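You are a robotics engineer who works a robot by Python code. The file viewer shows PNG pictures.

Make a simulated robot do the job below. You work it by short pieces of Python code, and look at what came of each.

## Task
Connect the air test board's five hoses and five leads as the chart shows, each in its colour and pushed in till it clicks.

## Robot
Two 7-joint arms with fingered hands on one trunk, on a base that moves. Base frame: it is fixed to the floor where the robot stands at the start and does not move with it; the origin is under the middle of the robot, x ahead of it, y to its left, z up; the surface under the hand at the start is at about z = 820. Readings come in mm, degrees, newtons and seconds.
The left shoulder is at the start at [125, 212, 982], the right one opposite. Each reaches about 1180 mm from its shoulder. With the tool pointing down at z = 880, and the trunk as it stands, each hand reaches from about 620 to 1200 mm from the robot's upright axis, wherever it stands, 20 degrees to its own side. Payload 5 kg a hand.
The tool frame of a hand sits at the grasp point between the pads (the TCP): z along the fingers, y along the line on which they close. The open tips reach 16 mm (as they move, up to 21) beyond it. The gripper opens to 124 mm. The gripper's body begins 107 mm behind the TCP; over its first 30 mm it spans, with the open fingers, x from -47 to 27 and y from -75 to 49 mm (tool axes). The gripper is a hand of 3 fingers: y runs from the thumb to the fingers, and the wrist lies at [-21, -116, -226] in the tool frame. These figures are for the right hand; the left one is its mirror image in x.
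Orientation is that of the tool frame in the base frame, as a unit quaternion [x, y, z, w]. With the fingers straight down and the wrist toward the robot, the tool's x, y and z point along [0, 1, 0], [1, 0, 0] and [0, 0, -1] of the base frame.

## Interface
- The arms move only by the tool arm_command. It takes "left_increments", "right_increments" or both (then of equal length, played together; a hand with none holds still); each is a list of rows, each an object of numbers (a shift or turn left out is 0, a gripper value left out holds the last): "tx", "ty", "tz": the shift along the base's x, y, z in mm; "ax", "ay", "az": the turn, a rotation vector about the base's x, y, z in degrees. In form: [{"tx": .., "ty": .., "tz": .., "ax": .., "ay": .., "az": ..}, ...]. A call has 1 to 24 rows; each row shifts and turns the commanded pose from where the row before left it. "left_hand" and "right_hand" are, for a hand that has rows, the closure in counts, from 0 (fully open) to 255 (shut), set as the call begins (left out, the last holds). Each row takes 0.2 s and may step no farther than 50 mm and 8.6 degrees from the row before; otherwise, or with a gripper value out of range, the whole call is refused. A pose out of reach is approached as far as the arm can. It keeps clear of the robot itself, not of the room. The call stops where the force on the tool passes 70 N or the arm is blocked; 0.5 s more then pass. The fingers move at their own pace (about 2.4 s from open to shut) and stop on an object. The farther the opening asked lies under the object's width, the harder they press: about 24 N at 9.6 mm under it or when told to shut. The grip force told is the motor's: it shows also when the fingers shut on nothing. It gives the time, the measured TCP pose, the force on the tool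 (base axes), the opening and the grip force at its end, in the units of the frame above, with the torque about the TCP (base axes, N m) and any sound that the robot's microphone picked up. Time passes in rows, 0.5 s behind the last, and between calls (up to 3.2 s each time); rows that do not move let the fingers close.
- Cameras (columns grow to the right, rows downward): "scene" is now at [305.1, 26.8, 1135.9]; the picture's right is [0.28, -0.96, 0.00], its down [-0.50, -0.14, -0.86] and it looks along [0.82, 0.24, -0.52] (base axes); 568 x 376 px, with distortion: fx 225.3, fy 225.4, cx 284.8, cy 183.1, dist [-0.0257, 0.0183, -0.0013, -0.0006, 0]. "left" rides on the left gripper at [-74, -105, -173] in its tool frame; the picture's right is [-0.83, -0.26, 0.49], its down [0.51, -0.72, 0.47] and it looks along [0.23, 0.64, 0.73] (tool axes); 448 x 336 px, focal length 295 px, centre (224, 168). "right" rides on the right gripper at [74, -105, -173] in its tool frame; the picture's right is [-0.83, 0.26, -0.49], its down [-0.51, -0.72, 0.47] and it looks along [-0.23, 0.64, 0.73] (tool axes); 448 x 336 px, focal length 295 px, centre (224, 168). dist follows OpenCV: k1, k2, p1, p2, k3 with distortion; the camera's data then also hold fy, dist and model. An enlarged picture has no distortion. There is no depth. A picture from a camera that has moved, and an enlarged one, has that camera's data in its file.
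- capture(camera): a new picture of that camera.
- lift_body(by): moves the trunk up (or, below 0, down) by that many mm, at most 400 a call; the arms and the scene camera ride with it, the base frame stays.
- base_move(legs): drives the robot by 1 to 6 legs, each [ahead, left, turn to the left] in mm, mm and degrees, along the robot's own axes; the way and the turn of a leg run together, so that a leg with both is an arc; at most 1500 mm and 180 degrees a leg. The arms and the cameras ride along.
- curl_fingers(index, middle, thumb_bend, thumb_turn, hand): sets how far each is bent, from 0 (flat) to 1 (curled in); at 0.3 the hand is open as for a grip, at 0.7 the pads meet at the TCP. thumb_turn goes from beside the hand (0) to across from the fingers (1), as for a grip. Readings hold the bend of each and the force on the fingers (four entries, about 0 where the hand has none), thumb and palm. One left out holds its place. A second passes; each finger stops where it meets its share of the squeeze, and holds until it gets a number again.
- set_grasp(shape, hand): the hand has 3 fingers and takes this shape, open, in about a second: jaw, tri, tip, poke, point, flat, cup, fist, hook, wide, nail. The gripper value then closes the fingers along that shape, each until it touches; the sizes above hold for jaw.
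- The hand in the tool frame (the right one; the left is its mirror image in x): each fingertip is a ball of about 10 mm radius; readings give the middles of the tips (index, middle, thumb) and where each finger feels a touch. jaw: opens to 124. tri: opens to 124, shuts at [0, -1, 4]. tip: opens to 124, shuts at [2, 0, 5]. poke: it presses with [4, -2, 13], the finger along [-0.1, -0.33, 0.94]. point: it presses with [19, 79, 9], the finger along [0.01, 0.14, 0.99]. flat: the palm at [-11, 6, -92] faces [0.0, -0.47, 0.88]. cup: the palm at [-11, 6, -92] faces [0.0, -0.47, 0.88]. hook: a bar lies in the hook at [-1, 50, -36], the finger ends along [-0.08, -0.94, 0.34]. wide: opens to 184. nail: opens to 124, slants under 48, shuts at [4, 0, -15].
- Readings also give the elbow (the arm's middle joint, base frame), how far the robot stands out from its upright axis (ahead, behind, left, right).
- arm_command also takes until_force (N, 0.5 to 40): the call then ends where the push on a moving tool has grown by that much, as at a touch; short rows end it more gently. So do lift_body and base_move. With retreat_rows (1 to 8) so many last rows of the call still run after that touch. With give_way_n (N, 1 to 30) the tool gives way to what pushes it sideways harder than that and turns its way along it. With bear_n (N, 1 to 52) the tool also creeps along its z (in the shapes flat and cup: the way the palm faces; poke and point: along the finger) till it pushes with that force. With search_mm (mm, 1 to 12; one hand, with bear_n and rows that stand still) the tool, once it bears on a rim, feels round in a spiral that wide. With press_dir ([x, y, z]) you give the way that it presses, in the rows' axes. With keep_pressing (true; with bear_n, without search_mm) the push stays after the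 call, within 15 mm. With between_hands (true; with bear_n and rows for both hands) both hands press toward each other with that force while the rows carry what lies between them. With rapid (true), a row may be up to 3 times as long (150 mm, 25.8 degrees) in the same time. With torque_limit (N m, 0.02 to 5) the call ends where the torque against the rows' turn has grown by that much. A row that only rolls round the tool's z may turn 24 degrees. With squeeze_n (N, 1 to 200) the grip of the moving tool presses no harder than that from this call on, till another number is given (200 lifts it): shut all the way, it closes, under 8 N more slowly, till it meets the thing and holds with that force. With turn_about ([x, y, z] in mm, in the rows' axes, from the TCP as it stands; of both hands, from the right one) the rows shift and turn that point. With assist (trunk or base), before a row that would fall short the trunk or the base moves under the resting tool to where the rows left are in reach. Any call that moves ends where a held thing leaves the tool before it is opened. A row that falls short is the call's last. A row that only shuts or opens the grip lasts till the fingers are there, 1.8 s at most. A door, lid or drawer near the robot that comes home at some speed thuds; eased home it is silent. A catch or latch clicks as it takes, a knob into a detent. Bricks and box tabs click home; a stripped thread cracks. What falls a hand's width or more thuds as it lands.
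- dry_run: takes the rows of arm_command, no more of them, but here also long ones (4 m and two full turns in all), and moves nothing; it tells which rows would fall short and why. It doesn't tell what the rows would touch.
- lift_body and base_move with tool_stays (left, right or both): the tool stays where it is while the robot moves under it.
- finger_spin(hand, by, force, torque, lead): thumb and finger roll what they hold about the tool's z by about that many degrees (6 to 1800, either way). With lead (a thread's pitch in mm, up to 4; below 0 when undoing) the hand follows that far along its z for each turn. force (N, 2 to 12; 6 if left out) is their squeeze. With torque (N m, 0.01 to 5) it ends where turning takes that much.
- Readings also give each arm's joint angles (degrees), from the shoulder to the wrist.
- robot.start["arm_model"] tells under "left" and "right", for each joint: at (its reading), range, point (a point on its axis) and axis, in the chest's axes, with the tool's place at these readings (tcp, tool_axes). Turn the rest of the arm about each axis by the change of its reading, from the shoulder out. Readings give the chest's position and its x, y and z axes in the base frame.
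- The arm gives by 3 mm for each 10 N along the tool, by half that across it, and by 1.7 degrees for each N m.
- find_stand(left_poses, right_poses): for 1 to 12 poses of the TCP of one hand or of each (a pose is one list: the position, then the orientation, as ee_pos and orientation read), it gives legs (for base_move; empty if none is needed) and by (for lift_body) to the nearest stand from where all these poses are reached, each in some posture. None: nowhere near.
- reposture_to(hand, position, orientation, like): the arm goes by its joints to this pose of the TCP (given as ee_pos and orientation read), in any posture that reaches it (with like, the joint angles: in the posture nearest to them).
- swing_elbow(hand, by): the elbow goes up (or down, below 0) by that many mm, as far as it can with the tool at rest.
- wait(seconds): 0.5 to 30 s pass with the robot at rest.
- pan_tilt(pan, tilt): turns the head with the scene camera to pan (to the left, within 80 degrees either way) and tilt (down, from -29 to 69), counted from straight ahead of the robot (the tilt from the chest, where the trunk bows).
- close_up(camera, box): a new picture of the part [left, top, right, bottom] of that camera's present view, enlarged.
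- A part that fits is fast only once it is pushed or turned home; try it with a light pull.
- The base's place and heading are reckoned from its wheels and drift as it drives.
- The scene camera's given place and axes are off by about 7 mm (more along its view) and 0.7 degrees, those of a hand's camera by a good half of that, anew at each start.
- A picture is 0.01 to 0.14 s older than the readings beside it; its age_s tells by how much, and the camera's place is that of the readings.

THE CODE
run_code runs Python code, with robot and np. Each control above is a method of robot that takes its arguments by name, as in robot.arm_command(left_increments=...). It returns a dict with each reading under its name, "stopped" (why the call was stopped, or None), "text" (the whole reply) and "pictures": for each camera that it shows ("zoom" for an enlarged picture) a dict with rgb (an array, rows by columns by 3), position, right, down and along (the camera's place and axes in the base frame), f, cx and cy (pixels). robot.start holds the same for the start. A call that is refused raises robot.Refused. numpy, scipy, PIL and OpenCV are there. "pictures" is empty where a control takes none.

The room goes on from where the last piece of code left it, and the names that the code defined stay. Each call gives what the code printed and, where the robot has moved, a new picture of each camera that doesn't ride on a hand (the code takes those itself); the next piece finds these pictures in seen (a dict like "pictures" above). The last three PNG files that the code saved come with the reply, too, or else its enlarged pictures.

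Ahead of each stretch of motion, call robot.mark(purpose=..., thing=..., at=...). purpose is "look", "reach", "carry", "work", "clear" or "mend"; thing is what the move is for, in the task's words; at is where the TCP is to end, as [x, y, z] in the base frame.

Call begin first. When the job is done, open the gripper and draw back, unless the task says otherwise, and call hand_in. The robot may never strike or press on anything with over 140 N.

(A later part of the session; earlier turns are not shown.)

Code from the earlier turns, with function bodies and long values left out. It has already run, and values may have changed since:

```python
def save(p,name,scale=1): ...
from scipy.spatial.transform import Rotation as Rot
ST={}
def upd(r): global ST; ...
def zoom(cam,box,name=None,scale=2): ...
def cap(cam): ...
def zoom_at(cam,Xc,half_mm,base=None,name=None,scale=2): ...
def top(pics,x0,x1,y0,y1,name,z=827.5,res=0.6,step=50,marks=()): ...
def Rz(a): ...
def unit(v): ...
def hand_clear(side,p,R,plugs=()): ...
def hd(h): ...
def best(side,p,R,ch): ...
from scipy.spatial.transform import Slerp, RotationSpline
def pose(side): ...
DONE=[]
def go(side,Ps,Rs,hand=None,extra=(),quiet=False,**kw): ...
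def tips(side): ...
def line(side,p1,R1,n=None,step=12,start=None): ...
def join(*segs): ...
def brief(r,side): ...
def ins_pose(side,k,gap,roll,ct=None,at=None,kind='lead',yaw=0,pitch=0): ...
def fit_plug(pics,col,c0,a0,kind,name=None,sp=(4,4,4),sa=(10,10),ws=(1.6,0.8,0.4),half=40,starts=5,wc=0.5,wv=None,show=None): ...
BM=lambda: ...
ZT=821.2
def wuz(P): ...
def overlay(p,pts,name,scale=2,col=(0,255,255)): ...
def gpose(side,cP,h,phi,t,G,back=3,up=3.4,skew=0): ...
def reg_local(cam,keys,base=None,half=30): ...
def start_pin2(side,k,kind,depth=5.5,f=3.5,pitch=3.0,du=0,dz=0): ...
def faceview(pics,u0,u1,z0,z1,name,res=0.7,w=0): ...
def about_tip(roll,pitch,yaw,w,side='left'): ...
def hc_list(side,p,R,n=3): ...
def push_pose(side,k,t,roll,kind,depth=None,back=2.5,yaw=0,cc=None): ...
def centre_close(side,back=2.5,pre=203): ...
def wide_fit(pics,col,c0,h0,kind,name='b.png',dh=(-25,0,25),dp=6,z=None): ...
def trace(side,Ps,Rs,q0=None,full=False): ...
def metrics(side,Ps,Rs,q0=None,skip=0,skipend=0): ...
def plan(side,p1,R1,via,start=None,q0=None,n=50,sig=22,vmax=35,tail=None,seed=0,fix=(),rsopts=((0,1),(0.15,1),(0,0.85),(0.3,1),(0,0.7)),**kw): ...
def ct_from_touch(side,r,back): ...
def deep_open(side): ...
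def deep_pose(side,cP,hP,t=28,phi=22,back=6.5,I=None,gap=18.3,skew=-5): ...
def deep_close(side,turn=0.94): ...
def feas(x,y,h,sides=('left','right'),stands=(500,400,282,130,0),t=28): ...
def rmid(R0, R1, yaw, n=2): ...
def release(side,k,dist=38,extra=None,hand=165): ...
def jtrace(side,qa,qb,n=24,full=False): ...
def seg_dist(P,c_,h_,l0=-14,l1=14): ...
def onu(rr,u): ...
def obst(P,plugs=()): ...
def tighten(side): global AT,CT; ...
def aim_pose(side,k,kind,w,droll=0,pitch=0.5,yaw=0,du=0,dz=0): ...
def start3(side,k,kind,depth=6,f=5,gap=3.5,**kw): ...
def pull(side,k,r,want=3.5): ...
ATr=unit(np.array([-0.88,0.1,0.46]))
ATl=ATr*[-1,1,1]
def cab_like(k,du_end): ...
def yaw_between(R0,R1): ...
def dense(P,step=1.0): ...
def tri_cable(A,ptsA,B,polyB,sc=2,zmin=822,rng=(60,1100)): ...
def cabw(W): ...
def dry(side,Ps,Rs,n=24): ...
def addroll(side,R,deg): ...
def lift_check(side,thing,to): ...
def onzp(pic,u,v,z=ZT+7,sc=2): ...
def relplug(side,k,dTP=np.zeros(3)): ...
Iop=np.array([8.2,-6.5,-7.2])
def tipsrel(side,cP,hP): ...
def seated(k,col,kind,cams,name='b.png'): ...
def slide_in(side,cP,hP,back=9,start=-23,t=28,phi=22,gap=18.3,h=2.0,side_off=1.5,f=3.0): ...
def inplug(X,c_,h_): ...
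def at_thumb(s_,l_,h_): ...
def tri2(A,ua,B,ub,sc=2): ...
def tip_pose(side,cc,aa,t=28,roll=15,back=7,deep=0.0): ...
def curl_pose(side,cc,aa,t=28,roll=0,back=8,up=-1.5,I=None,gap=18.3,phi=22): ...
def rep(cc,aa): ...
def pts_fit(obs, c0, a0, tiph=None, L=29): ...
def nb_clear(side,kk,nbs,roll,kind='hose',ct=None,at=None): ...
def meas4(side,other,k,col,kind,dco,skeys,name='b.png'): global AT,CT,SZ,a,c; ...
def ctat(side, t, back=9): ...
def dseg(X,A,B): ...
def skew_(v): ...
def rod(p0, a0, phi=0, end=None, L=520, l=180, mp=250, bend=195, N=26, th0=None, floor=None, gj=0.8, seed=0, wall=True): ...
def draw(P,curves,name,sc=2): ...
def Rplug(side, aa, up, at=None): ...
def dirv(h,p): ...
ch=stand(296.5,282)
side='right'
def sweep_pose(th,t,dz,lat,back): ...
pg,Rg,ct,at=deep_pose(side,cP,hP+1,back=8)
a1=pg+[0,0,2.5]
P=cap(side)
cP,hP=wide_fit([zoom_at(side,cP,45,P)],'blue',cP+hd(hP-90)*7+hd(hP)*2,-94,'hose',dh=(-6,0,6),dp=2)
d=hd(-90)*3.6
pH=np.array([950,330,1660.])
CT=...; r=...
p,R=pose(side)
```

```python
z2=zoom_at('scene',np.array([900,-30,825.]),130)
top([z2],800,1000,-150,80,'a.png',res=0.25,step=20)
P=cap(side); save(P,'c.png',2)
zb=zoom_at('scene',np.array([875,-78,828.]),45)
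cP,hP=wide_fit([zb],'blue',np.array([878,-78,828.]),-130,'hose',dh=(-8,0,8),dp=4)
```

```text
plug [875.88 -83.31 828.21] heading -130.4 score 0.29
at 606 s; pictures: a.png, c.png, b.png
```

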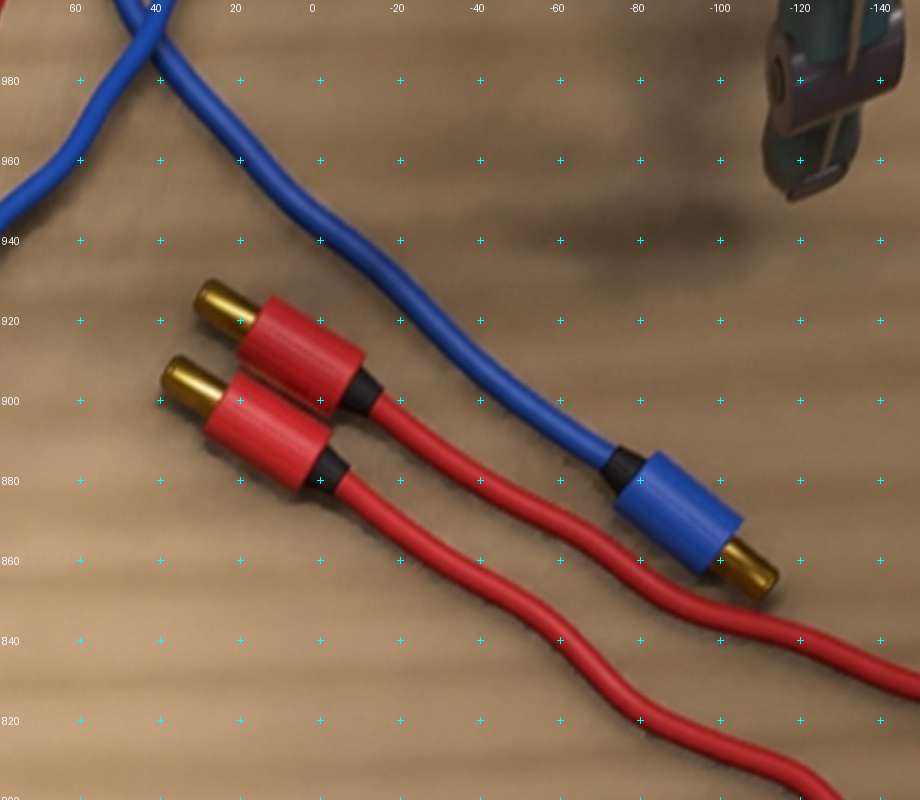

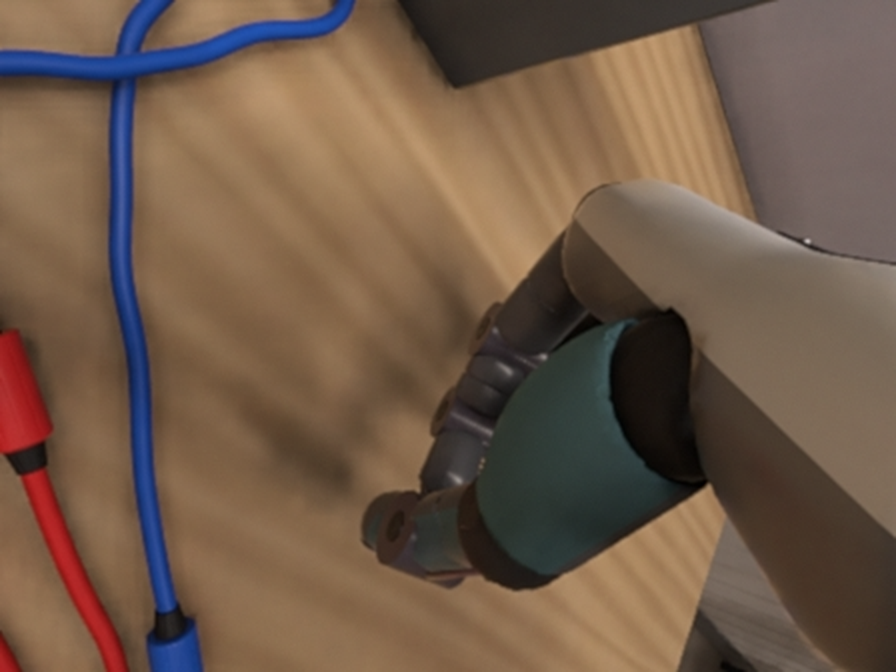

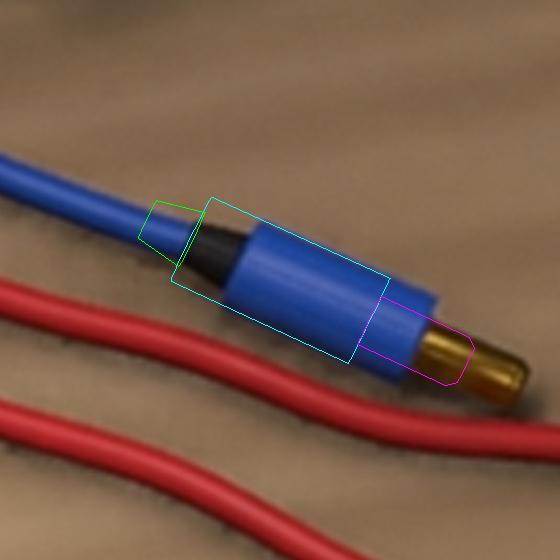

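```python
cP,hP=wide_fit([zoom_at('scene',np.array([872,-89,828.]),45)],'blue',np.array([872,-89.5,828.]),-128,'hose',dh=(0,),dp=2)
c0=cP.copy(); h0=hP; piv=np.array([990,45,828.])
pA,RA=sweep_pose(0,14,24,1,0)
robot.mark(purpose='mend',thing='second blue hose: outer plug again',at=list(pA.round()))
deep_open(side)
s=line(side,pA,RA,7); trace(side,*s)
r=go(side,*s)
P=cap(side)
cP,hP=wide_fit([zoom_at(side,cP,45,P)],'blue',cP,hP,'hose',dh=(0,),dp=2)
print(tipsrel(side,cP,hP))
```

```text
plug [871.   -88.85 828.25] heading -129.1 score 0.62
607.0 [0.76, 0.93, 0.55, 0.94] [[8.5, -6.2, -7.0], [-13.1, -4.6, -58.1], [13.4, -44.0, 4.1]]
n 7 {'table': (28, 12, 'r7'), 'board': (57, 8, 'r0'), 'cable': (58, 14, 'r0'), 'margin': (31, 6, 'r6')} dq 5 q [ 78.  61. -89. 102.  55. -83.  80.]
t 608.9 stop:  []
 p [883.9, -113.1, 849.2] F [-1.0, 0.0, -0.2] M [-0.02, 0.0, 0.05] open 25.4 grip 0.0
 q [77.7, 60.7, -89.3, 102.0, 55.3, -82.7, 80.3] el [560.2, -330.4, 1245.3] tips [[8.5, -6.2, -7.0], [-13.1, -4.6, -58.1], [13.4, -44.0, 4.1]] ff [0.0, 0.0, 0.0, 0.0, 0.1, 0.0] touch None
plug [870.23 -87.63 828.19] heading -128.5 score 0.46
[array([ 1.3, 22.6, 34.6]), array([ -1.3, -16.9,  37.1])]
at 609 s; pictures: scene, b.png
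```

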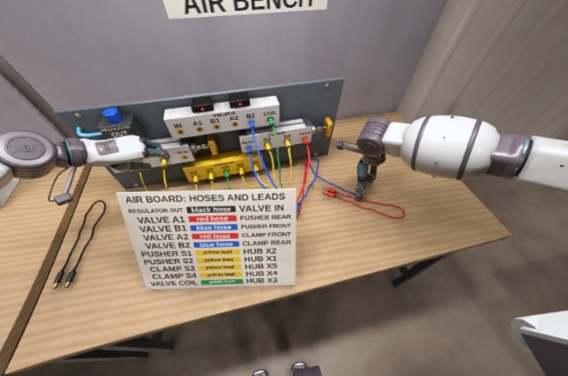

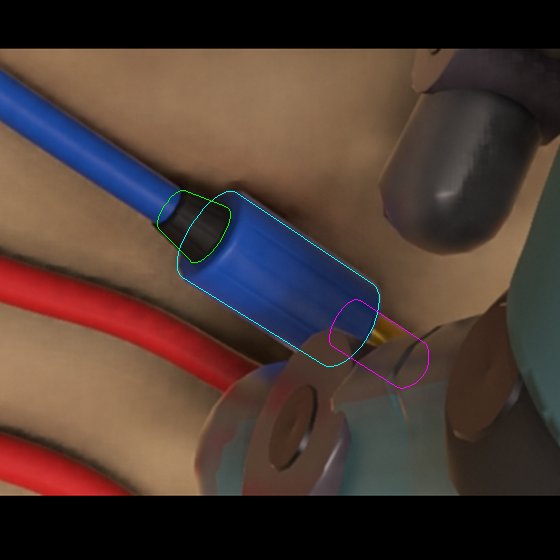

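```python
c0=cP.copy(); h0=hP
def sweep_pose(th,t,dz,lat,back,ratio=1.55):
    cc=piv+Rz(np.radians(th))@(c0-piv); h=h0+th*ratio
    p,R,_,_=deep_pose(side,cc+hd(h+90)*lat,h,I=Iop,back=back,t=t); return p+[0,0,dz],R
keys=[(0,14,13,0,0),(0,14,7,0,0),(0,14,5.0,1,0),(1,14,5.0,5,0),(3.5,15.5,5.2,7,0),(6.5,17.5,5.2,7,0.5),(10,20,3.5,7,1.5),(13.5,22.5,2.4,7,2.5),(17,25,2.4,7,3.5),(20,27,2.5,7,4.5),(22,28,2.5,7,5)]
PP=[pose(side)]+[sweep_pose(*kx) for kx in keys]
s=(np.array([x[0] for x in PP]),np.array([x[1] for x in PP])); trace(side,*s)
robot.mark(purpose='mend',thing='second blue hose: ease its plug clear of the red strand',at=list(s[0][-1].round()))
r=go(side,*s)
r=upd(robot.arm_command(right_increments=[dict(tz=-1.2)]*6,until_force=2.5)); brief(r,side)
cE=piv+Rz(np.radians(22))@(c0-piv); P=cap(side)
cP,hP=wide_fit([zoom_at(side,cE,45,P)],'blue',cE,h0+33,'hose',dh=(-8,0,8),dp=3)
print(tipsrel(side,cP,hP))
```

```text
n 11 {'table': (7, 12, 'r8'), 'cable': (48, 14, 'r10'), 'margin': (32, 6, 'r0')} dq 5 q [ 82.  52. -97.  93.  44. -78.  49.]
t 611.7 stop:  []
 p [956.4, -130.0, 829.9] F [-0.7, 0.4, 0.1] M [0.0, 0.02, 0.01] open 18.9 grip 0.2
 q [82.5, 52.3, -97.3, 92.9, 44.2, -78.3, 49.1] el [622.2, -287.6, 1238.8] tips [[8.5, -6.2, -7.0], [-13.1, -4.6, -58.1], [15.7, -37.4, 4.5]] ff [0.0, 0.0, 0.0, 0.0, 0.1, 0.0] touch None
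t 612.8 stop: stopped in row 3 (right hand): the force on the tool changed by as much as was asked; the commanded pose now lies on the row's line, as far along as the tool go []
 p [956.8, -130.0, 829.7] F [-1.1, 0.4, 1.6] M [0.0, 0.06, 0.04] open 19.2 grip 0.6
 q [82.4, 52.2, -97.2, 92.8, 44.3, -78.2, 49.0] el [620.6, -288.5, 1235.3] tips [[8.5, -6.2, -7.0], [-13.1, -4.6, -58.1], [17.0, -38.3, 5.7]] ff [0.0, 0.1, 0.1, 0.0, 1.6, 0.0] touch [None, None, [22.6, -38.1, 13.4]]
plug [ 938.16 -119.1   828.21] heading -94.2 score 0.26
[array([-1.9, 15.3, 12.3]), array([ -6.5, -19.7,   8.7])]
at 613 s; pictures: scene, b.png
```

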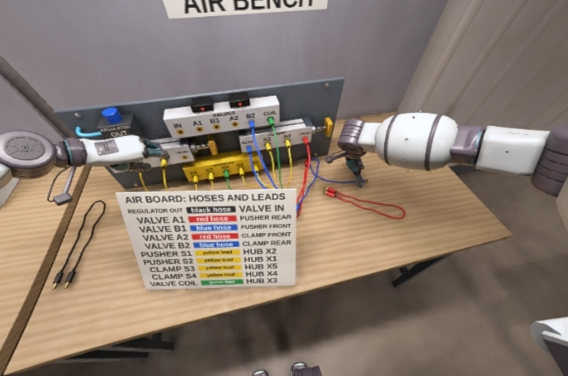

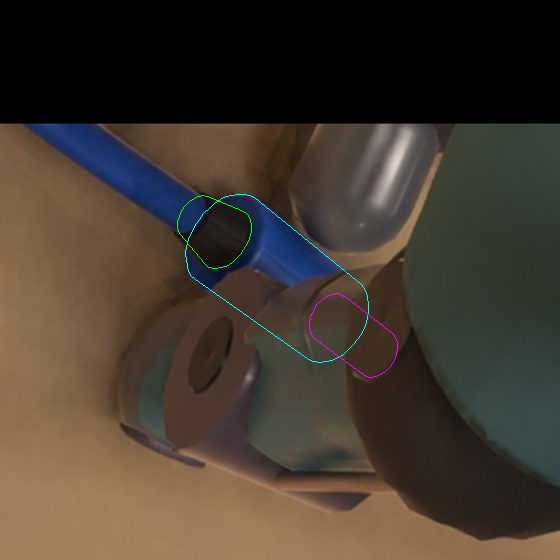

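```python
p,R=pose(side)
for v in ([8.5,-6.2,-7.0],[17,-38.3,5.7],[8,-34,5.1],[11,-34,5.8],[14,-35,5.5]):
    X=p+R@np.array(v); print(v,np.array([(X-cP)@hd(hP),(X-cP)@hd(hP+90),X[2]-ZT]).round(1))
print(ST['right_bend'])
HZ=zoom_at(side,cP,35,P); SZ=zoom_at('scene',cP,35)
cP,hP=wide_fit([HZ,SZ],'blue',cP+hd(hP-90)*1.5,hP,'hose',dh=(-4,0,4),dp=2)
print(tipsrel(side,cP,hP))
```

```text
[8.5, -6.2, -7.0] [-1.9 15.3 12.3]
[17, -38.3, 5.7] [ -6.5 -19.7   8.7]
[8, -34, 5.1] [  1.5 -14.8  12. ]
[11, -34, 5.8] [ -0.8 -15.3  10. ]
[14, -35, 5.5] [ -3.7 -16.3   9.1]
[0.76, 0.93, 0.57, 0.93]
plug [ 938.11 -119.5   828.08] heading -94.5 score 0.23
[array([-2.3, 15.3, 12.3]), array([ -6.9, -19.7,   8.7])]
at 613 s; pictures: b.png
```

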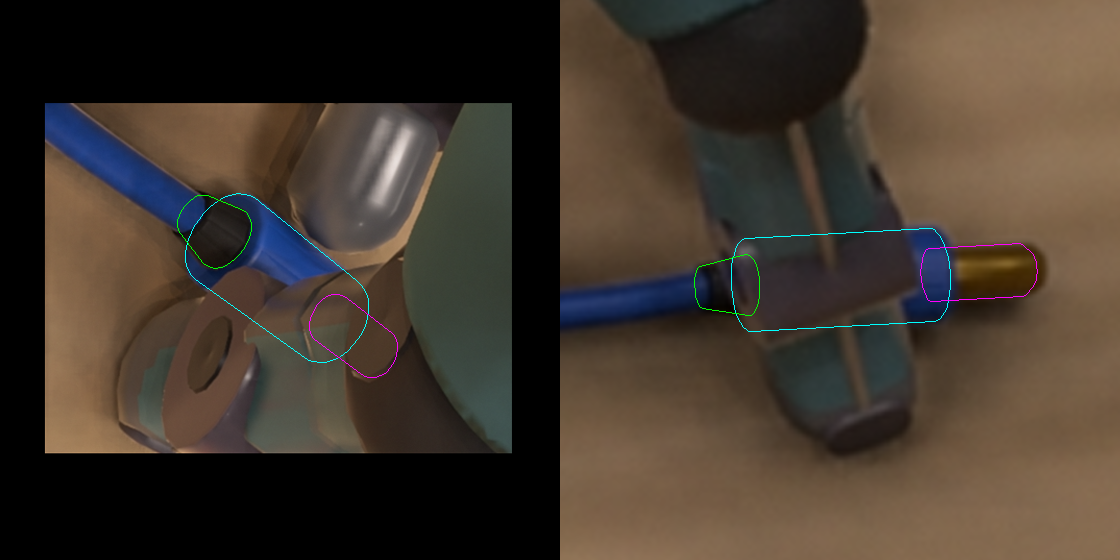

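```python
p,R=pose(side); Tth=p+R@np.array([17,-38.3,5.7]); dR=Rot.from_rotvec(hd(hP)*np.radians(-4)).as_matrix()
R1=dR@R; p1=Tth+dR@(p-Tth)-hd(hP)*6
robot.mark(purpose='reach',thing='second blue hose: outer plug',at=list(p1.round()))
s=(np.array([p,(p+p1)/2+[0,0,1.8],p1+[0,0,1.2],p1+[0,0,0.2],p1-[0,0,0.8],p1-[0,0,1.8],p1-[0,0,2.8]]),np.array([R,Slerp([0,1],Rot.from_matrix([R,R1]))(0.5).as_matrix()]+[R1]*5))
r=go(side,*s,until_force=3); print(tipsrel(side,cP,hP))
r=upd(robot.curl_fingers(hand=side,thumb_bend=0.70,thumb_turn=0.935)); brief(r,side); print(r[side+'_bend'],tipsrel(side,cP,hP))
save(zoom_at(side,cP,45),'a.png',1)
```

```text
t 614.5 stop: stopped in row 6 (right hand): the force on the tool changed by as much as was asked; the commanded pose now lies on the row's line, as far along as the tool go []
 p [959.8, -125.0, 827.6] F [-1.0, 1.1, 2.9] M [0.04, 0.05, 0.03] open 19.6 grip 2.0
 q [82.5, 50.4, -96.8, 90.1, 47.8, -79.9, 46.2] el [633.4, -275.9, 1233.6] tips [[8.0, -6.3, -5.6], [-13.1, -4.6, -58.1], [16.5, -37.4, 5.0]] ff [2.7, 0.0, 0.0, 0.0, 0.9, 0.0] touch [[13.8, -1.2, 0.9], None, [20.2, -32.4, 10.6]]
[array([-6.5, 17.6,  9.6]), array([-12. , -15.8,   9.6])]
t 615.8 stop:  []
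 p [959.9, -125.5, 827.3] F [-0.2, -0.8, 2.3] M [0.0, 0.08, 0.02] open 15.5 grip 8.8
 q [82.5, 50.4, -96.8, 90.1, 47.7, -79.9, 46.1] el [633.4, -275.9, 1233.6] tips [[7.9, -8.0, -7.3], [-13.1, -4.6, -58.1], [10.5, -34.0, 7.1]] ff [7.8, 0.0, 0.0, 0.0, 8.9, 0.1] touch [[6.8, -11.8, 1.3], None, [9.3, -26.5, 5.4]]
[0.77, 0.93, 0.7, 0.96] [array([-6.9, 16.9, 11.3]), array([ -4.9, -12.8,   9.1])]
at 616 s; pictures: scene, a.png
```

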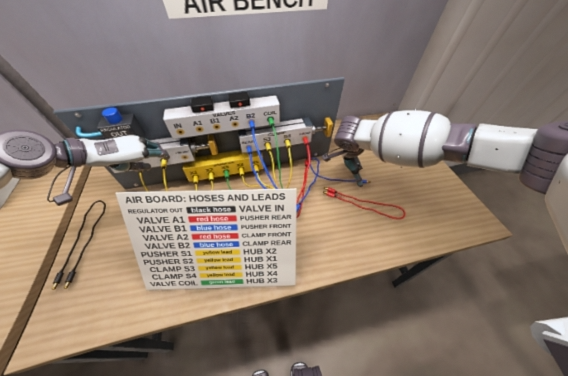

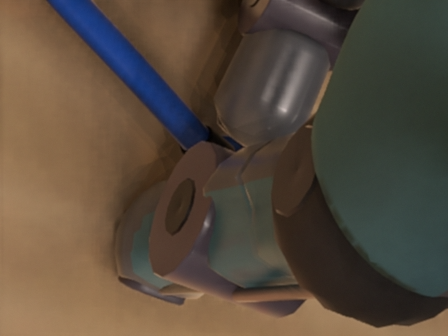

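```python
r=upd(robot.curl_fingers(hand=side,thumb_bend=0.73,index=0.82)); brief(r,side); print(r[side+'_bend'],tipsrel(side,cP,hP))
p,R=pose(side); AT=unit(ATr); CT,AT=ct_from_touch(side,r,7); c0=p+R@CT
HZ=zoom_at(side,c0,45); SZ=zoom_at('scene',c0,45)
c,a=fit_plug([HZ,SZ],'blue',c0,R@AT,'hose','b.png',sp=(3,3,3),sa=(10,10))
print('CT',R.T@(c-p),'AT',R.T@a,'z',c[2]-ZT,'heading',np.degrees(np.arctan2(a[1],a[0])),'pitch',np.degrees(np.arcsin(a[2])))
print([((t-c)@a).round(1) for t in tips(side)[::2]])
```

```text
t 617.5 stop:  []
 p [959.5, -126.3, 831.0] F [2.1, -5.6, 15.7] M [0.22, -0.26, -0.19] open 11.6 grip 25.5
 q [82.6, 50.7, -96.6, 90.2, 47.7, -79.7, 46.3] el [630.8, -277.1, 1235.6] tips [[11.5, -1.6, -5.0], [-13.1, -4.6, -58.1], [6.8, -25.9, 6.5]] ff [33.5, 0.0, 0.0, 0.1, 18.3, 0.0] touch [[11.1, -4.1, 4.0], None, [6.7, -18.4, 5.3]]
[0.75, 0.93, 0.69, 0.98] [array([-7.5, 21.2,  9. ]), array([-0.4, -5.1, 11.5])]
fit shift [  4.49  -4.04   5.14 -11.62  -2.42] score 0.15 2nd [-0.03  0.04  0.06  0.17 -0.59]
CT [ -4.06 -12.77   6.78] AT [-0.85  0.18  0.49] z 11.231504372905306 heading -91.14202456601402 pitch -3.4264302541057514
[np.float64(-17.1), np.float64(-11.7)]
at 617 s; pictures: scene, b.png
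```

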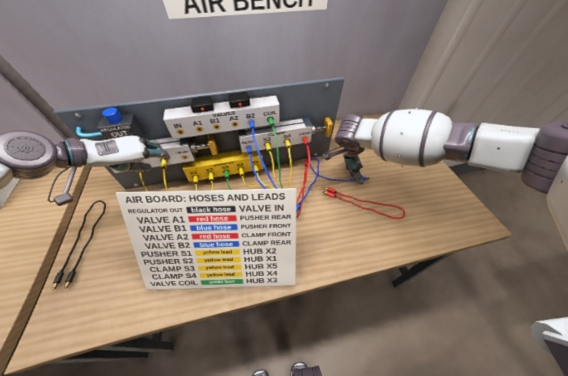

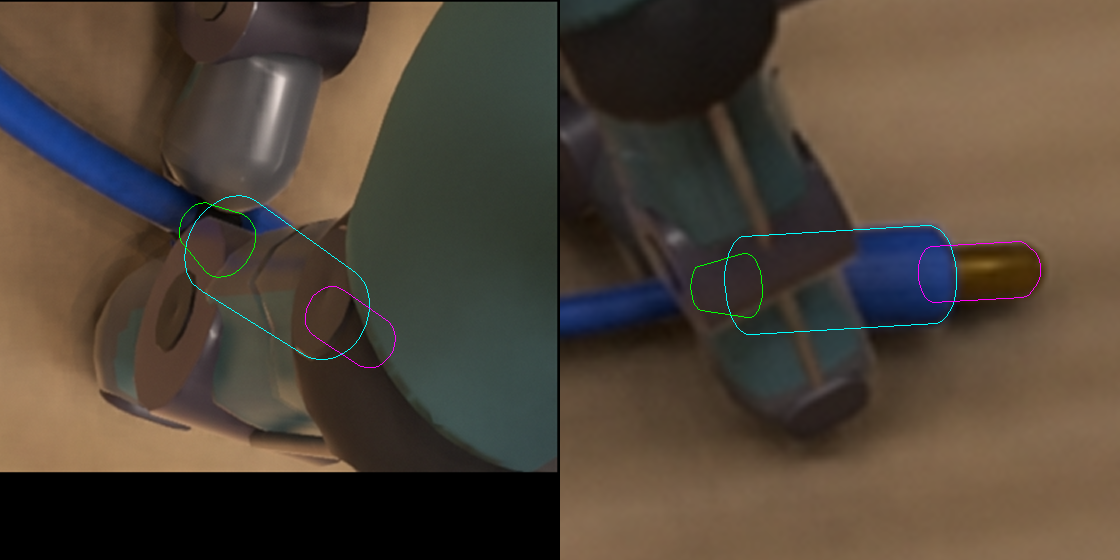

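```python
T=tips(side); tc=[p+R@np.array(x) for x in ST['right_touch'] if x is not None]
SZ=zoom_at('scene',cP,35); HZ=zoom_at(side,cP,35)
pts=[T[0],T[2],tc[0],tc[1],cP,cP+hd(hP)*14,cP+hd(hP)*29,cP-hd(hP)*14]
overlay(SZ,pts,'a.png'); overlay(HZ,pts,'c.png')
c2,h2=wide_fit([SZ],'blue',cP+hd(hP)*8+hd(0)*6,hP+3,'hose',dh=(0,),dp=4); print(tipsrel(side,c2,h2),c2-cP)
```

```text
plug [ 948.32 -132.78  828.23] heading -94.0 score 0.29
[array([-19.8,  10.1,   9. ]), array([-13. , -16.2,  11.5])] [ 10.21 -13.29   0.  ]
at 617 s; pictures: a.png, c.png, b.png
```

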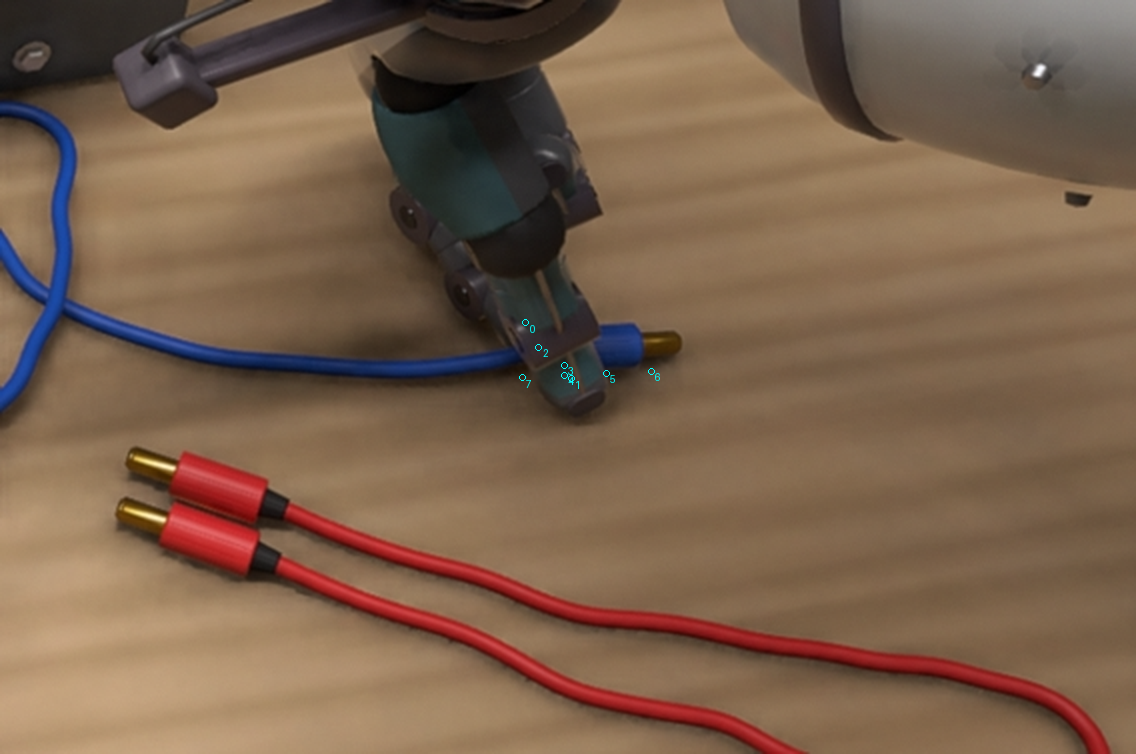

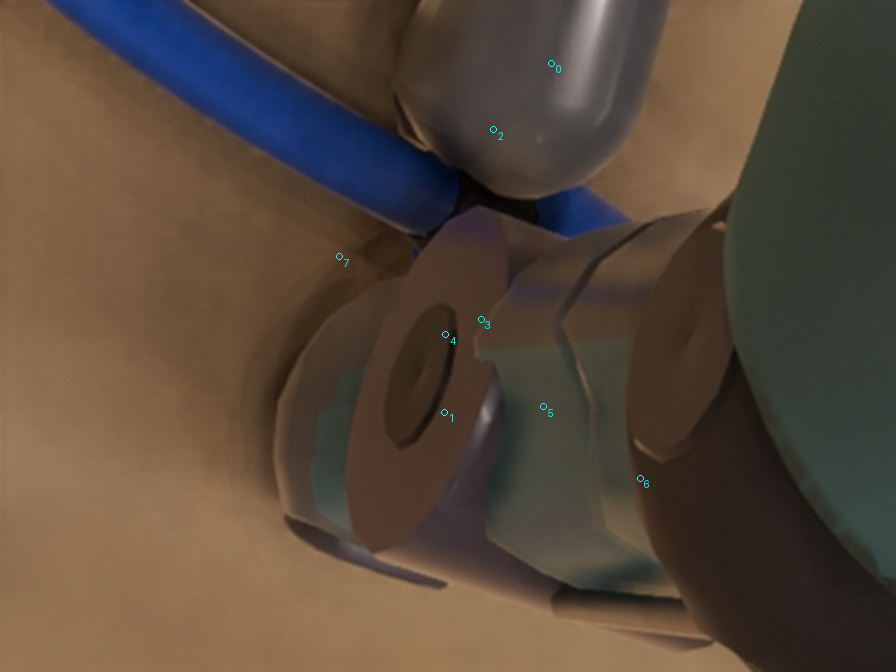

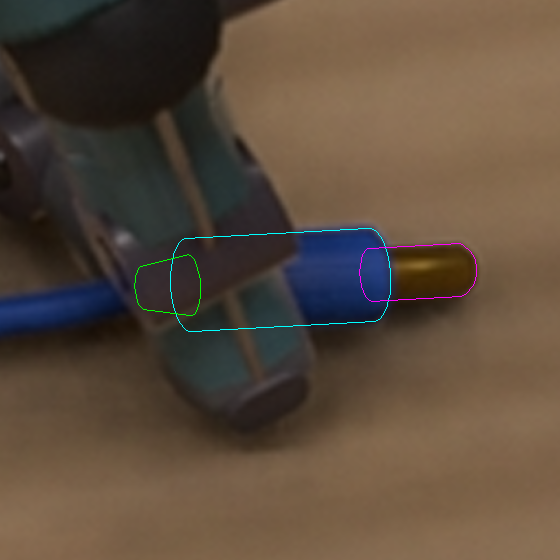

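```python
robot.mark(purpose='mend',thing='second blue hose: regrip further forward on the barrel',at=list((pose(side)[0]+hd(hP)*8).round()))
r=upd(robot.curl_fingers(hand=side,index=0.762,thumb_turn=0.92,thumb_bend=0.52)); brief(r,side)
HZ=zoom_at(side,c2,35); SZ=zoom_at('scene',c2,35)
cP,hP=wide_fit([HZ,SZ],'blue',c2+hd(180)*8-hd(hP)*4,-95,'hose',dh=(-4,0,4),dp=4)
print(tipsrel(side,cP,hP))
```

```text
t 618.9 stop:  []
 p [958.9, -123.4, 825.8] F [0.0, 0.3, 2.0] M [0.01, 0.03, -0.03] open 21.0 grip 1.1
 q [82.4, 50.4, -96.8, 90.1, 47.7, -79.8, 46.2] el [632.8, -275.5, 1233.4] tips [[8.0, -7.3, -6.4], [-13.1, -4.6, -58.1], [13.7, -39.9, 4.6]] ff [1.6, 0.0, 0.0, 0.0, 0.4, 0.0] touch [[13.9, -1.3, 1.0], None, [9.3, -32.9, 7.1]]
plug [ 931.99 -130.09  828.22] heading -103.2 score 0.18
[array([-22.5,  18.1,   8.8]), array([-20.2, -16.7,  10.2])]
at 619 s; pictures: scene, b.png
```

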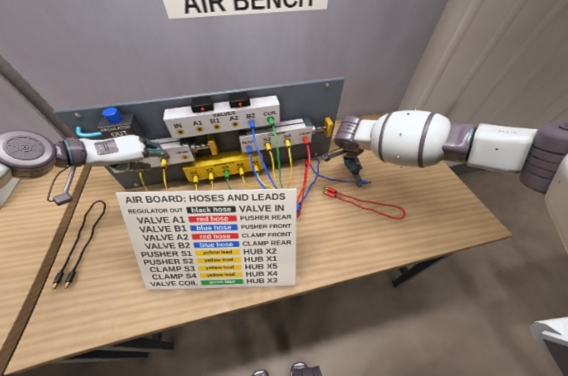

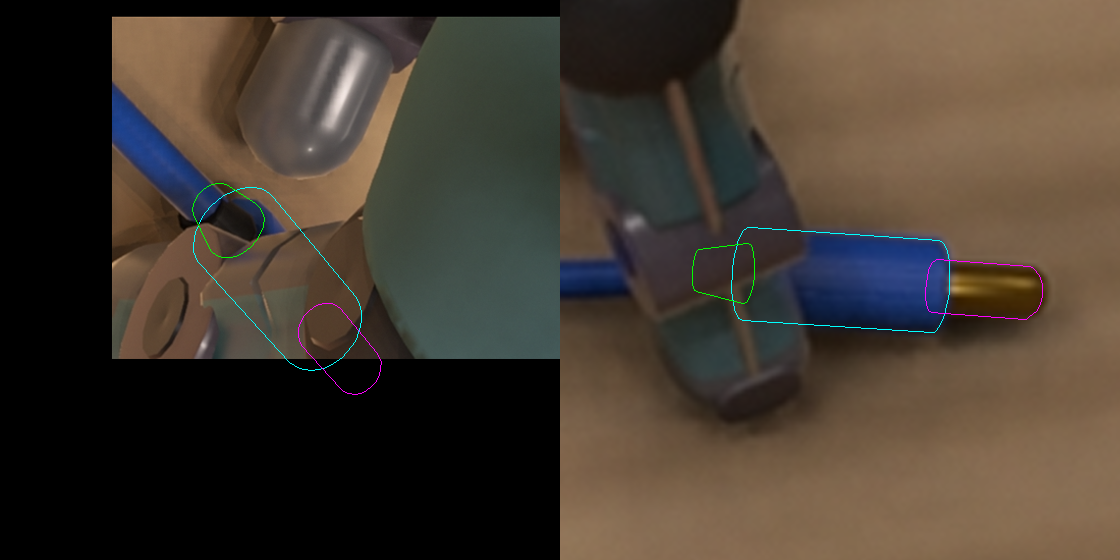

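```python
r=upd(robot.curl_fingers(hand=side,thumb_bend=0.45)); brief(r,side)
HZ=zoom_at(side,cP,35); SZ=zoom_at('scene',cP,35)
cP,hP=wide_fit([HZ,SZ],'blue',cP+hd(180)*3,hP,'hose',dh=(-4,0,4),dp=3)
print(tipsrel(side,cP,hP))
```

```text
t 620.9 stop:  []
 p [956.9, -123.9, 827.8] F [0.1, -1.4, 4.2] M [0.06, -0.08, -0.04] open 33.5 grip 2.5
 q [82.4, 50.5, -96.8, 90.2, 47.6, -79.8, 46.3] el [628.4, -278.5, 1233.8] tips [[8.8, -4.7, -6.9], [-13.1, -4.6, -58.1], [13.8, -51.8, 4.0]] ff [5.3, 0.0, 0.0, 0.1, 0.1, 0.0] touch [[15.8, 15.8, -8.1], None, None]
plug [ 921.02 -126.68  828.32] heading -106.6 score 0.23
[array([-23.6,  28.7,   9.8]), array([-17.4, -18.9,  17.3])]
at 621 s; pictures: scene, b.png
```

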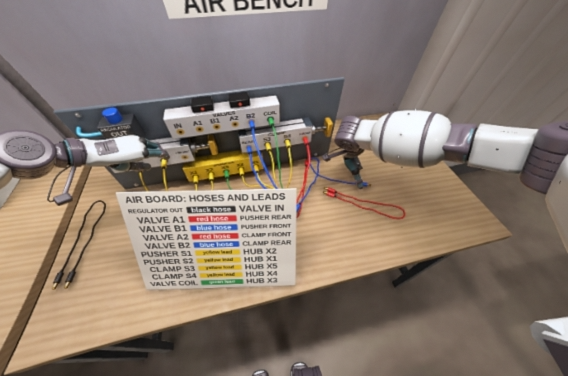

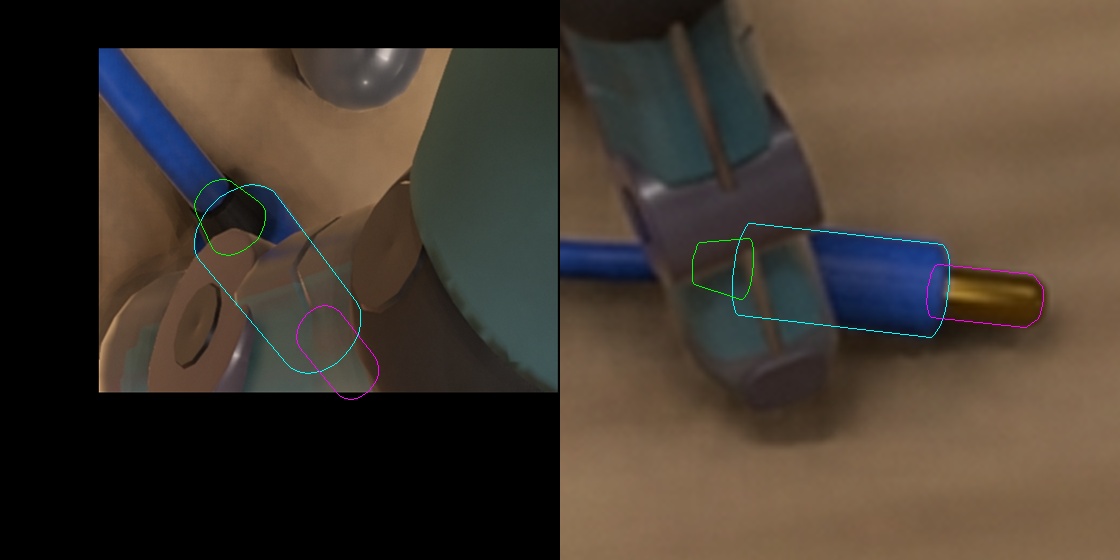

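```python
pg,Rg,ct,at=deep_pose(side,cP,hP+1.5,I=np.array([8.3,-5.8,-7.0]),back=6,gap=18.0); print(hand_clear(side,pg,Rg,DONE))
p,R=pose(side); a0=p+[0,0,3]; a1=pg+[0,0,2.5]
robot.mark(purpose='mend',thing='second blue hose: regrip further forward on the barrel',at=list(pg.round()))
r=go(side,*join(line(side,a0,R,1),line(side,a1,Rg,4,start=(a0,R)),line(side,pg-[0,0,5],Rg,6,start=(a1,Rg))),until_force=6)
print(tipsrel(side,cP,hP),(pose(side)[0]-pg).round(1))
HZ=zoom_at(side,cP,35); SZ=zoom_at('scene',cP,35)
cP,hP=wide_fit([HZ,SZ],'blue',cP,hP,'hose',dh=(0,),dp=2)
print(tipsrel(side,cP,hP))
```

```text
{'table': (5, 12), 'board': (71, 16), 'chart': (229, 16), 'plugs': (59, 14), 'cable': (45, 14)}
t 623.6 stop: stopped in row 11 (right hand): the force on the tool changed by as much as was asked; the commanded pose now lies on the row's line, as far along as the tool g []
 p [941.2, -135.8, 826.6] F [-1.8, 2.4, 6.3] M [0.11, 0.03, 0.02] open 31.7 grip 3.1
 q [80.8, 52.4, -95.0, 92.0, 46.3, -83.0, 56.6] el [616.6, -288.7, 1231.0] tips [[6.7, -5.9, -5.5], [-13.1, -4.6, -58.1], [13.8, -50.9, 4.3]] ff [6.0, 0.0, 0.0, 0.1, 0.1, 0.1] touch [[11.0, -0.5, 1.7], None, None]
[array([-5.9, 17.5,  8.7]), array([-10.6, -28.7,  12.5])] [ 0.5  1.5 -0.8]
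plug [ 921.49 -127.45  828.13] heading -107.8 score 0.28
[array([-6.9, 16.7,  8.7]), array([-10.5, -29.6,  12.5])]
at 624 s; pictures: scene, b.png
```

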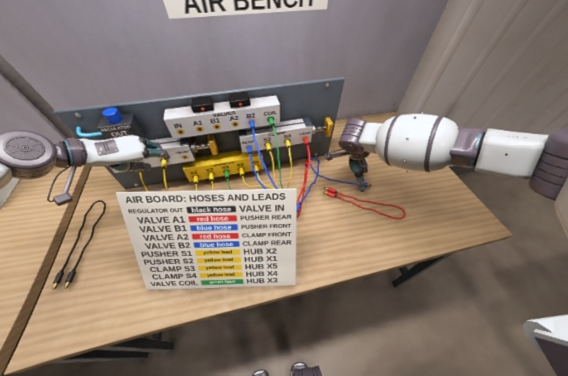

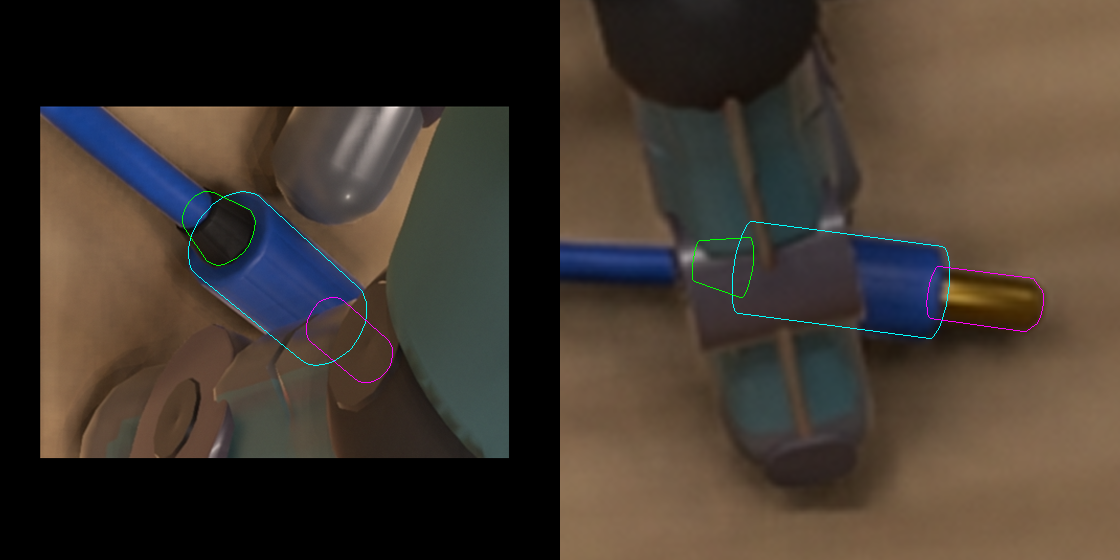

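```python
r=upd(robot.curl_fingers(hand=side,thumb_bend=0.71,thumb_turn=0.935)); brief(r,side); print(r[side+'_bend'],tipsrel(side,cP,hP))
if r['right_opening']>12.5 and r['right_grip_force']>6:
    robot.mark(purpose='carry',thing='second blue hose: lift it for the left hand',at=list(pH))
    r=upd(robot.arm_command(right_increments=[dict(tz=z) for z in (4,6,8)])); brief(r,side)
    if r['right_opening']>12 and r['right_grip_force']>5:
        r=tighten(side)
p,R=pose(side)
if r.get('right_touch'):
    AT=unit(ATr); CT,AT=ct_from_touch(side,r,6.5); c0=p+R@CT
    HZ=zoom_at(side,c0,45); SZ=zoom_at('scene',c0,45)
    c,a=fit_plug([HZ,SZ],'blue',c0,R@AT,'hose','b.png',sp=(3,3,3),sa=(10,10))
    print('CT',R.T@(c-p),'AT',R.T@a,'z',c[2]-ZT,'heading',np.degrees(np.arctan2(a[1],a[0])),'pitch',np.degrees(np.arcsin(a[2])))
    print([((t-c)@a).round(1) for t in tips(side)[::2]])
```

```text
t 624.9 stop:  []
 p [941.6, -135.4, 828.6] F [-1.3, -1.3, 11.9] M [0.13, 0.09, -0.01] open 13.3 grip 19.4
 q [80.8, 52.4, -94.9, 92.0, 46.5, -83.2, 56.4] el [616.6, -288.7, 1231.0] tips [[8.1, -4.3, -3.8], [-13.1, -4.6, -58.1], [6.8, -31.5, 7.1]] ff [21.4, 0.1, 0.0, 0.0, 17.5, 0.0] touch [[9.4, -6.7, -0.1], None, [8.5, -23.3, 3.6]]
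[0.75, 0.93, 0.7, 0.98] [array([-7.7, 17.7,  8.2]), array([ -2.7, -11.1,   9. ])]
t 626.1 stop:  []
 p [940.9, -136.2, 844.2] F [0.0, -0.5, -0.4] M [-0.01, 0.0, 0.02] open 13.1 grip 17.6
 q [81.5, 53.1, -94.3, 93.4, 46.7, -84.5, 56.2] el [615.3, -293.7, 1236.2] tips [[9.2, -2.4, -4.3], [-13.1, -4.6, -58.1], [8.1, -28.2, 6.9]] ff [17.4, 0.0, 0.1, 0.0, 17.6, 0.1] touch [[10.6, -7.7, -1.4], None, [9.0, -22.0, 4.4]]
t 626.9 stop:  []
 p [940.9, -136.4, 844.1] F [-0.1, -1.1, -0.1] M [-0.01, 0.01, 0.03] open 12.8 grip 18.2
 q [81.5, 53.1, -94.3, 93.3, 46.7, -84.5, 56.1] el [614.1, -293.0, 1237.3] tips [[4.0, 2.9, -2.7], [-13.1, -4.6, -58.1], [12.6, -21.8, 6.1]] ff [18.0, 0.0, 0.0, 0.1, 18.6, 0.0] touch [[9.2, -2.8, -0.1], None, [10.8, -17.3, 5.3]]
fit shift [ -3.61  -0.09   1.59 -13.02   4.72] score 0.22 2nd [ 0.42  1.13 -1.55  4.16 -3.65]
CT [  6.84 -10.95   2.91] AT [-0.79 -0.33  0.52] z 20.94844286856494 heading -130.14748808772384 pitch 3.5137775826600604
[np.float64(-5.2), np.float64(0.7)]
at 627 s; pictures: scene, b.png
```

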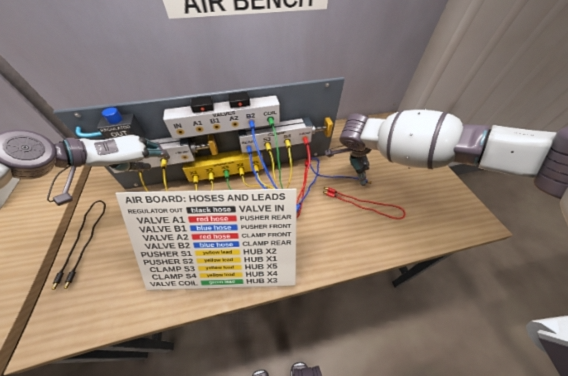

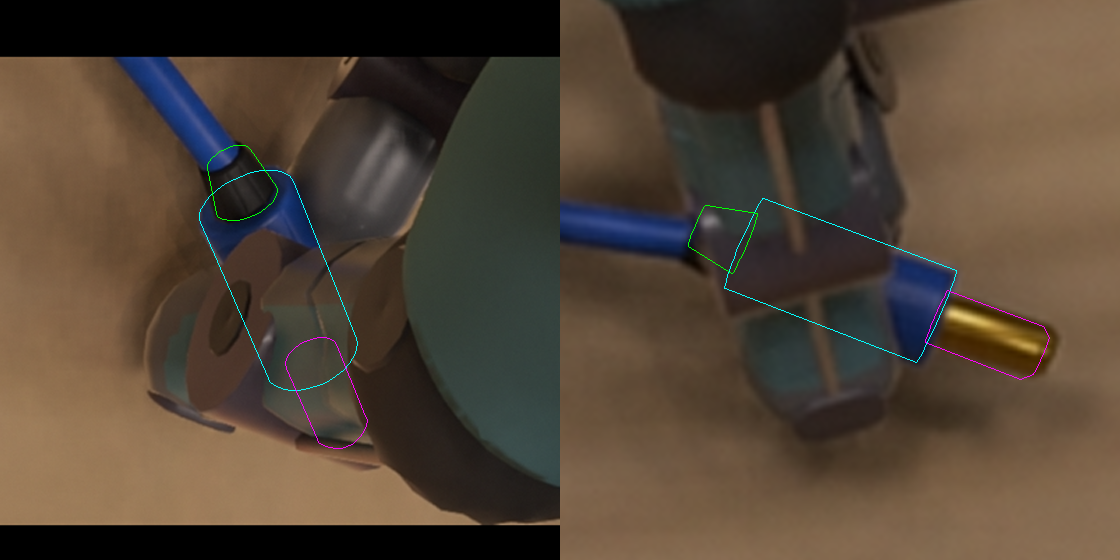

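```python
CT,AT=R.T@(c-p),R.T@a
print(ST['right_bend'])
for roll in (0,10,20,30):
    pp,RR=ins_pose(side,'B1',-15,roll,kind='hose'); print(roll,hc_list(side,pp,RR,4),hand_clear(side,pp,RR,DONE),best(side,pp,RR,ch)[:2],[wuz(pp+RR@np.array(t_)).round() for t_ in ST['right_fingertips'][::2]])
```

```text
[0.74, 0.93, 0.69, 0.96]
0 [(11, 7.1), (17, 14.5), (13, 21.1), (10, 21.6)] {'table': (270, 12), 'board': (7, 11), 'chart': (146, 8), 'plugs': (71, 11), 'cable': (89, 11)} (145, 46) [array([ -19.,  302., 1086.]), array([ -13.,  276., 1079.])]
10 [(11, 7.1), (17, 14.5), (10, 19.6), (13, 21.1)] {'table': (278, 12), 'board': (7, 11), 'chart': (151, 8), 'plugs': (64, 11), 'cable': (81, 10)} (140, 45) [array([ -19.,  301., 1088.]), array([ -13.,  277., 1077.])]
20 [(11, 7.1), (17, 14.5), (10, 18.0), (13, 21.1)] {'table': (278, 11), 'board': (7, 11), 'chart': (152, 14), 'plugs': (51, 10), 'cable': (68, 10)} (133, 45) [array([ -19.,  300., 1091.]), array([ -13.,  278., 1075.])]
30 [(11, 7.1), (17, 14.5), (10, 17.9), (13, 21.8)] {'table': (272, 11), 'board': (7, 11), 'chart': (140, 14), 'plugs': (39, 10), 'cable': (56, 10)} (117, 39) [array([ -19.,  298., 1092.]), array([ -13.,  279., 1074.])]
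at 627 s; pictures: none, as the robot has not moved
```

```python
robot.mark(purpose='mend',thing='second blue hose: straighten the plug in the pinch',at=list(pose(side)[0].round()))
r=upd(robot.curl_fingers(hand=side,thumb_turn=0.975)); brief(r,side); print(r['right_bend'])
def fit_own(side,col,kind='hose',back=5,at0=None,name='b.png'):
    global CT,AT,c,a
    p,R=pose(side); AT=unit(ATr if side=='right' else ATl) if at0 is None else at0; CT,AT=ct_from_touch(side,ST,back); c0=p+R@CT
    HZ=zoom_at(side,c0,45); SZ=zoom_at('scene',c0,45)
    c,a=fit_plug([HZ,SZ],col,c0,R@AT,kind,name,sp=(3,3,3),sa=(10,10)); CT,AT=R.T@(c-p),R.T@a
    print('CT',CT,'AT',AT,'z',c[2]-ZT,'heading',np.degrees(np.arctan2(a[1],a[0])),'pitch',np.degrees(np.arcsin(a[2])),'tips axial',[((t-c)@a).round(1) for t in tips(side)[::2]])
fit_own(side,'blue')
```

```text
t 627.9 stop:  []
 p [940.9, -136.4, 844.0] F [0.5, 0.3, -0.3] M [0.02, -0.04, -0.01] open 12.9 grip 19.9
 q [81.5, 53.1, -94.3, 93.3, 46.7, -84.5, 56.2] el [616.3, -288.8, 1236.8] tips [[4.6, 6.5, -0.3], [-13.1, -4.6, -58.1], [-16.7, -13.0, 1.6]] ff [20.6, 0.0, 0.0, 0.1, 18.8, 0.1] touch [[-1.4, 1.9, 5.3], None, [-9.9, -7.6, 1.6]]
[0.72, 0.93, 0.67, 1.0]
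fit shift [ 1.07  1.62  1.53 15.53 16.43] score 0.24 2nd [-0.04  0.01  0.01  0.14  0.08]
CT [-9.49  2.18  4.81] AT [-0.61  0.77  0.18] z 22.60488693796458 heading -59.252509695812414 pitch -6.5288210882184465 tips axial [np.float64(-6.2), np.float64(-7.9)]
at 628 s; pictures: scene, b.png
```

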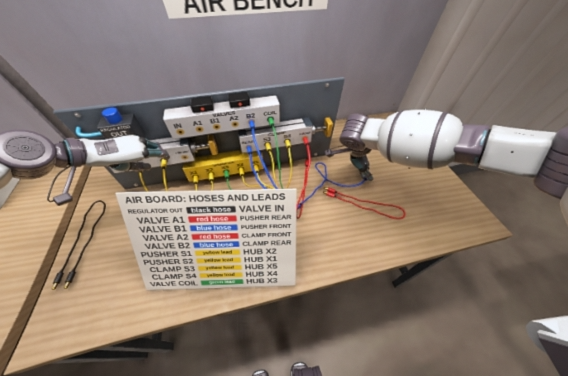

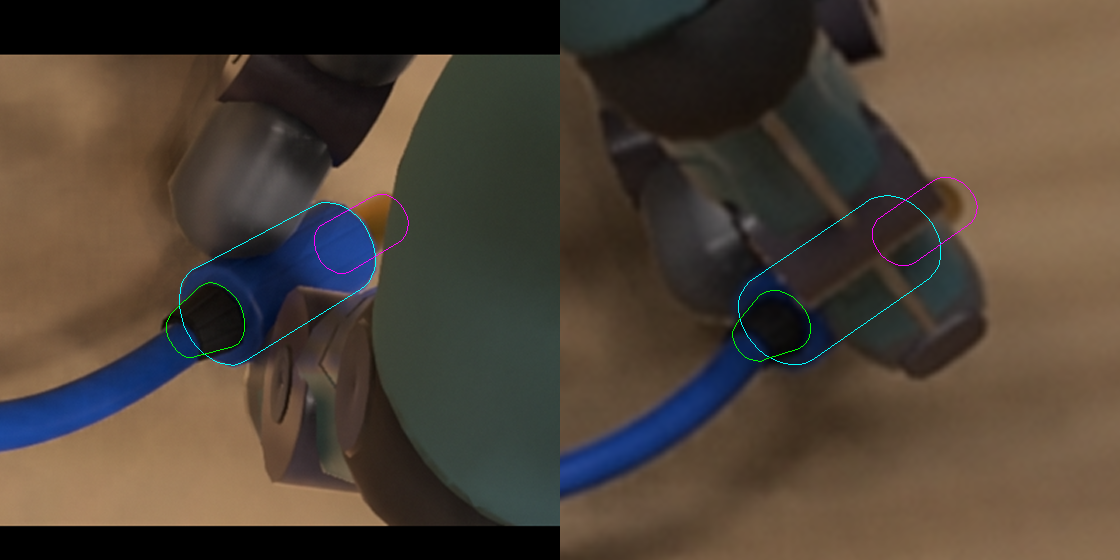

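```python
z2=zoom('scene',[280,130,420,250],None)
top([z2],780,1150,-300,200,'a.png',res=0.5)
```

```text
at 631 s; pictures: a.png
```

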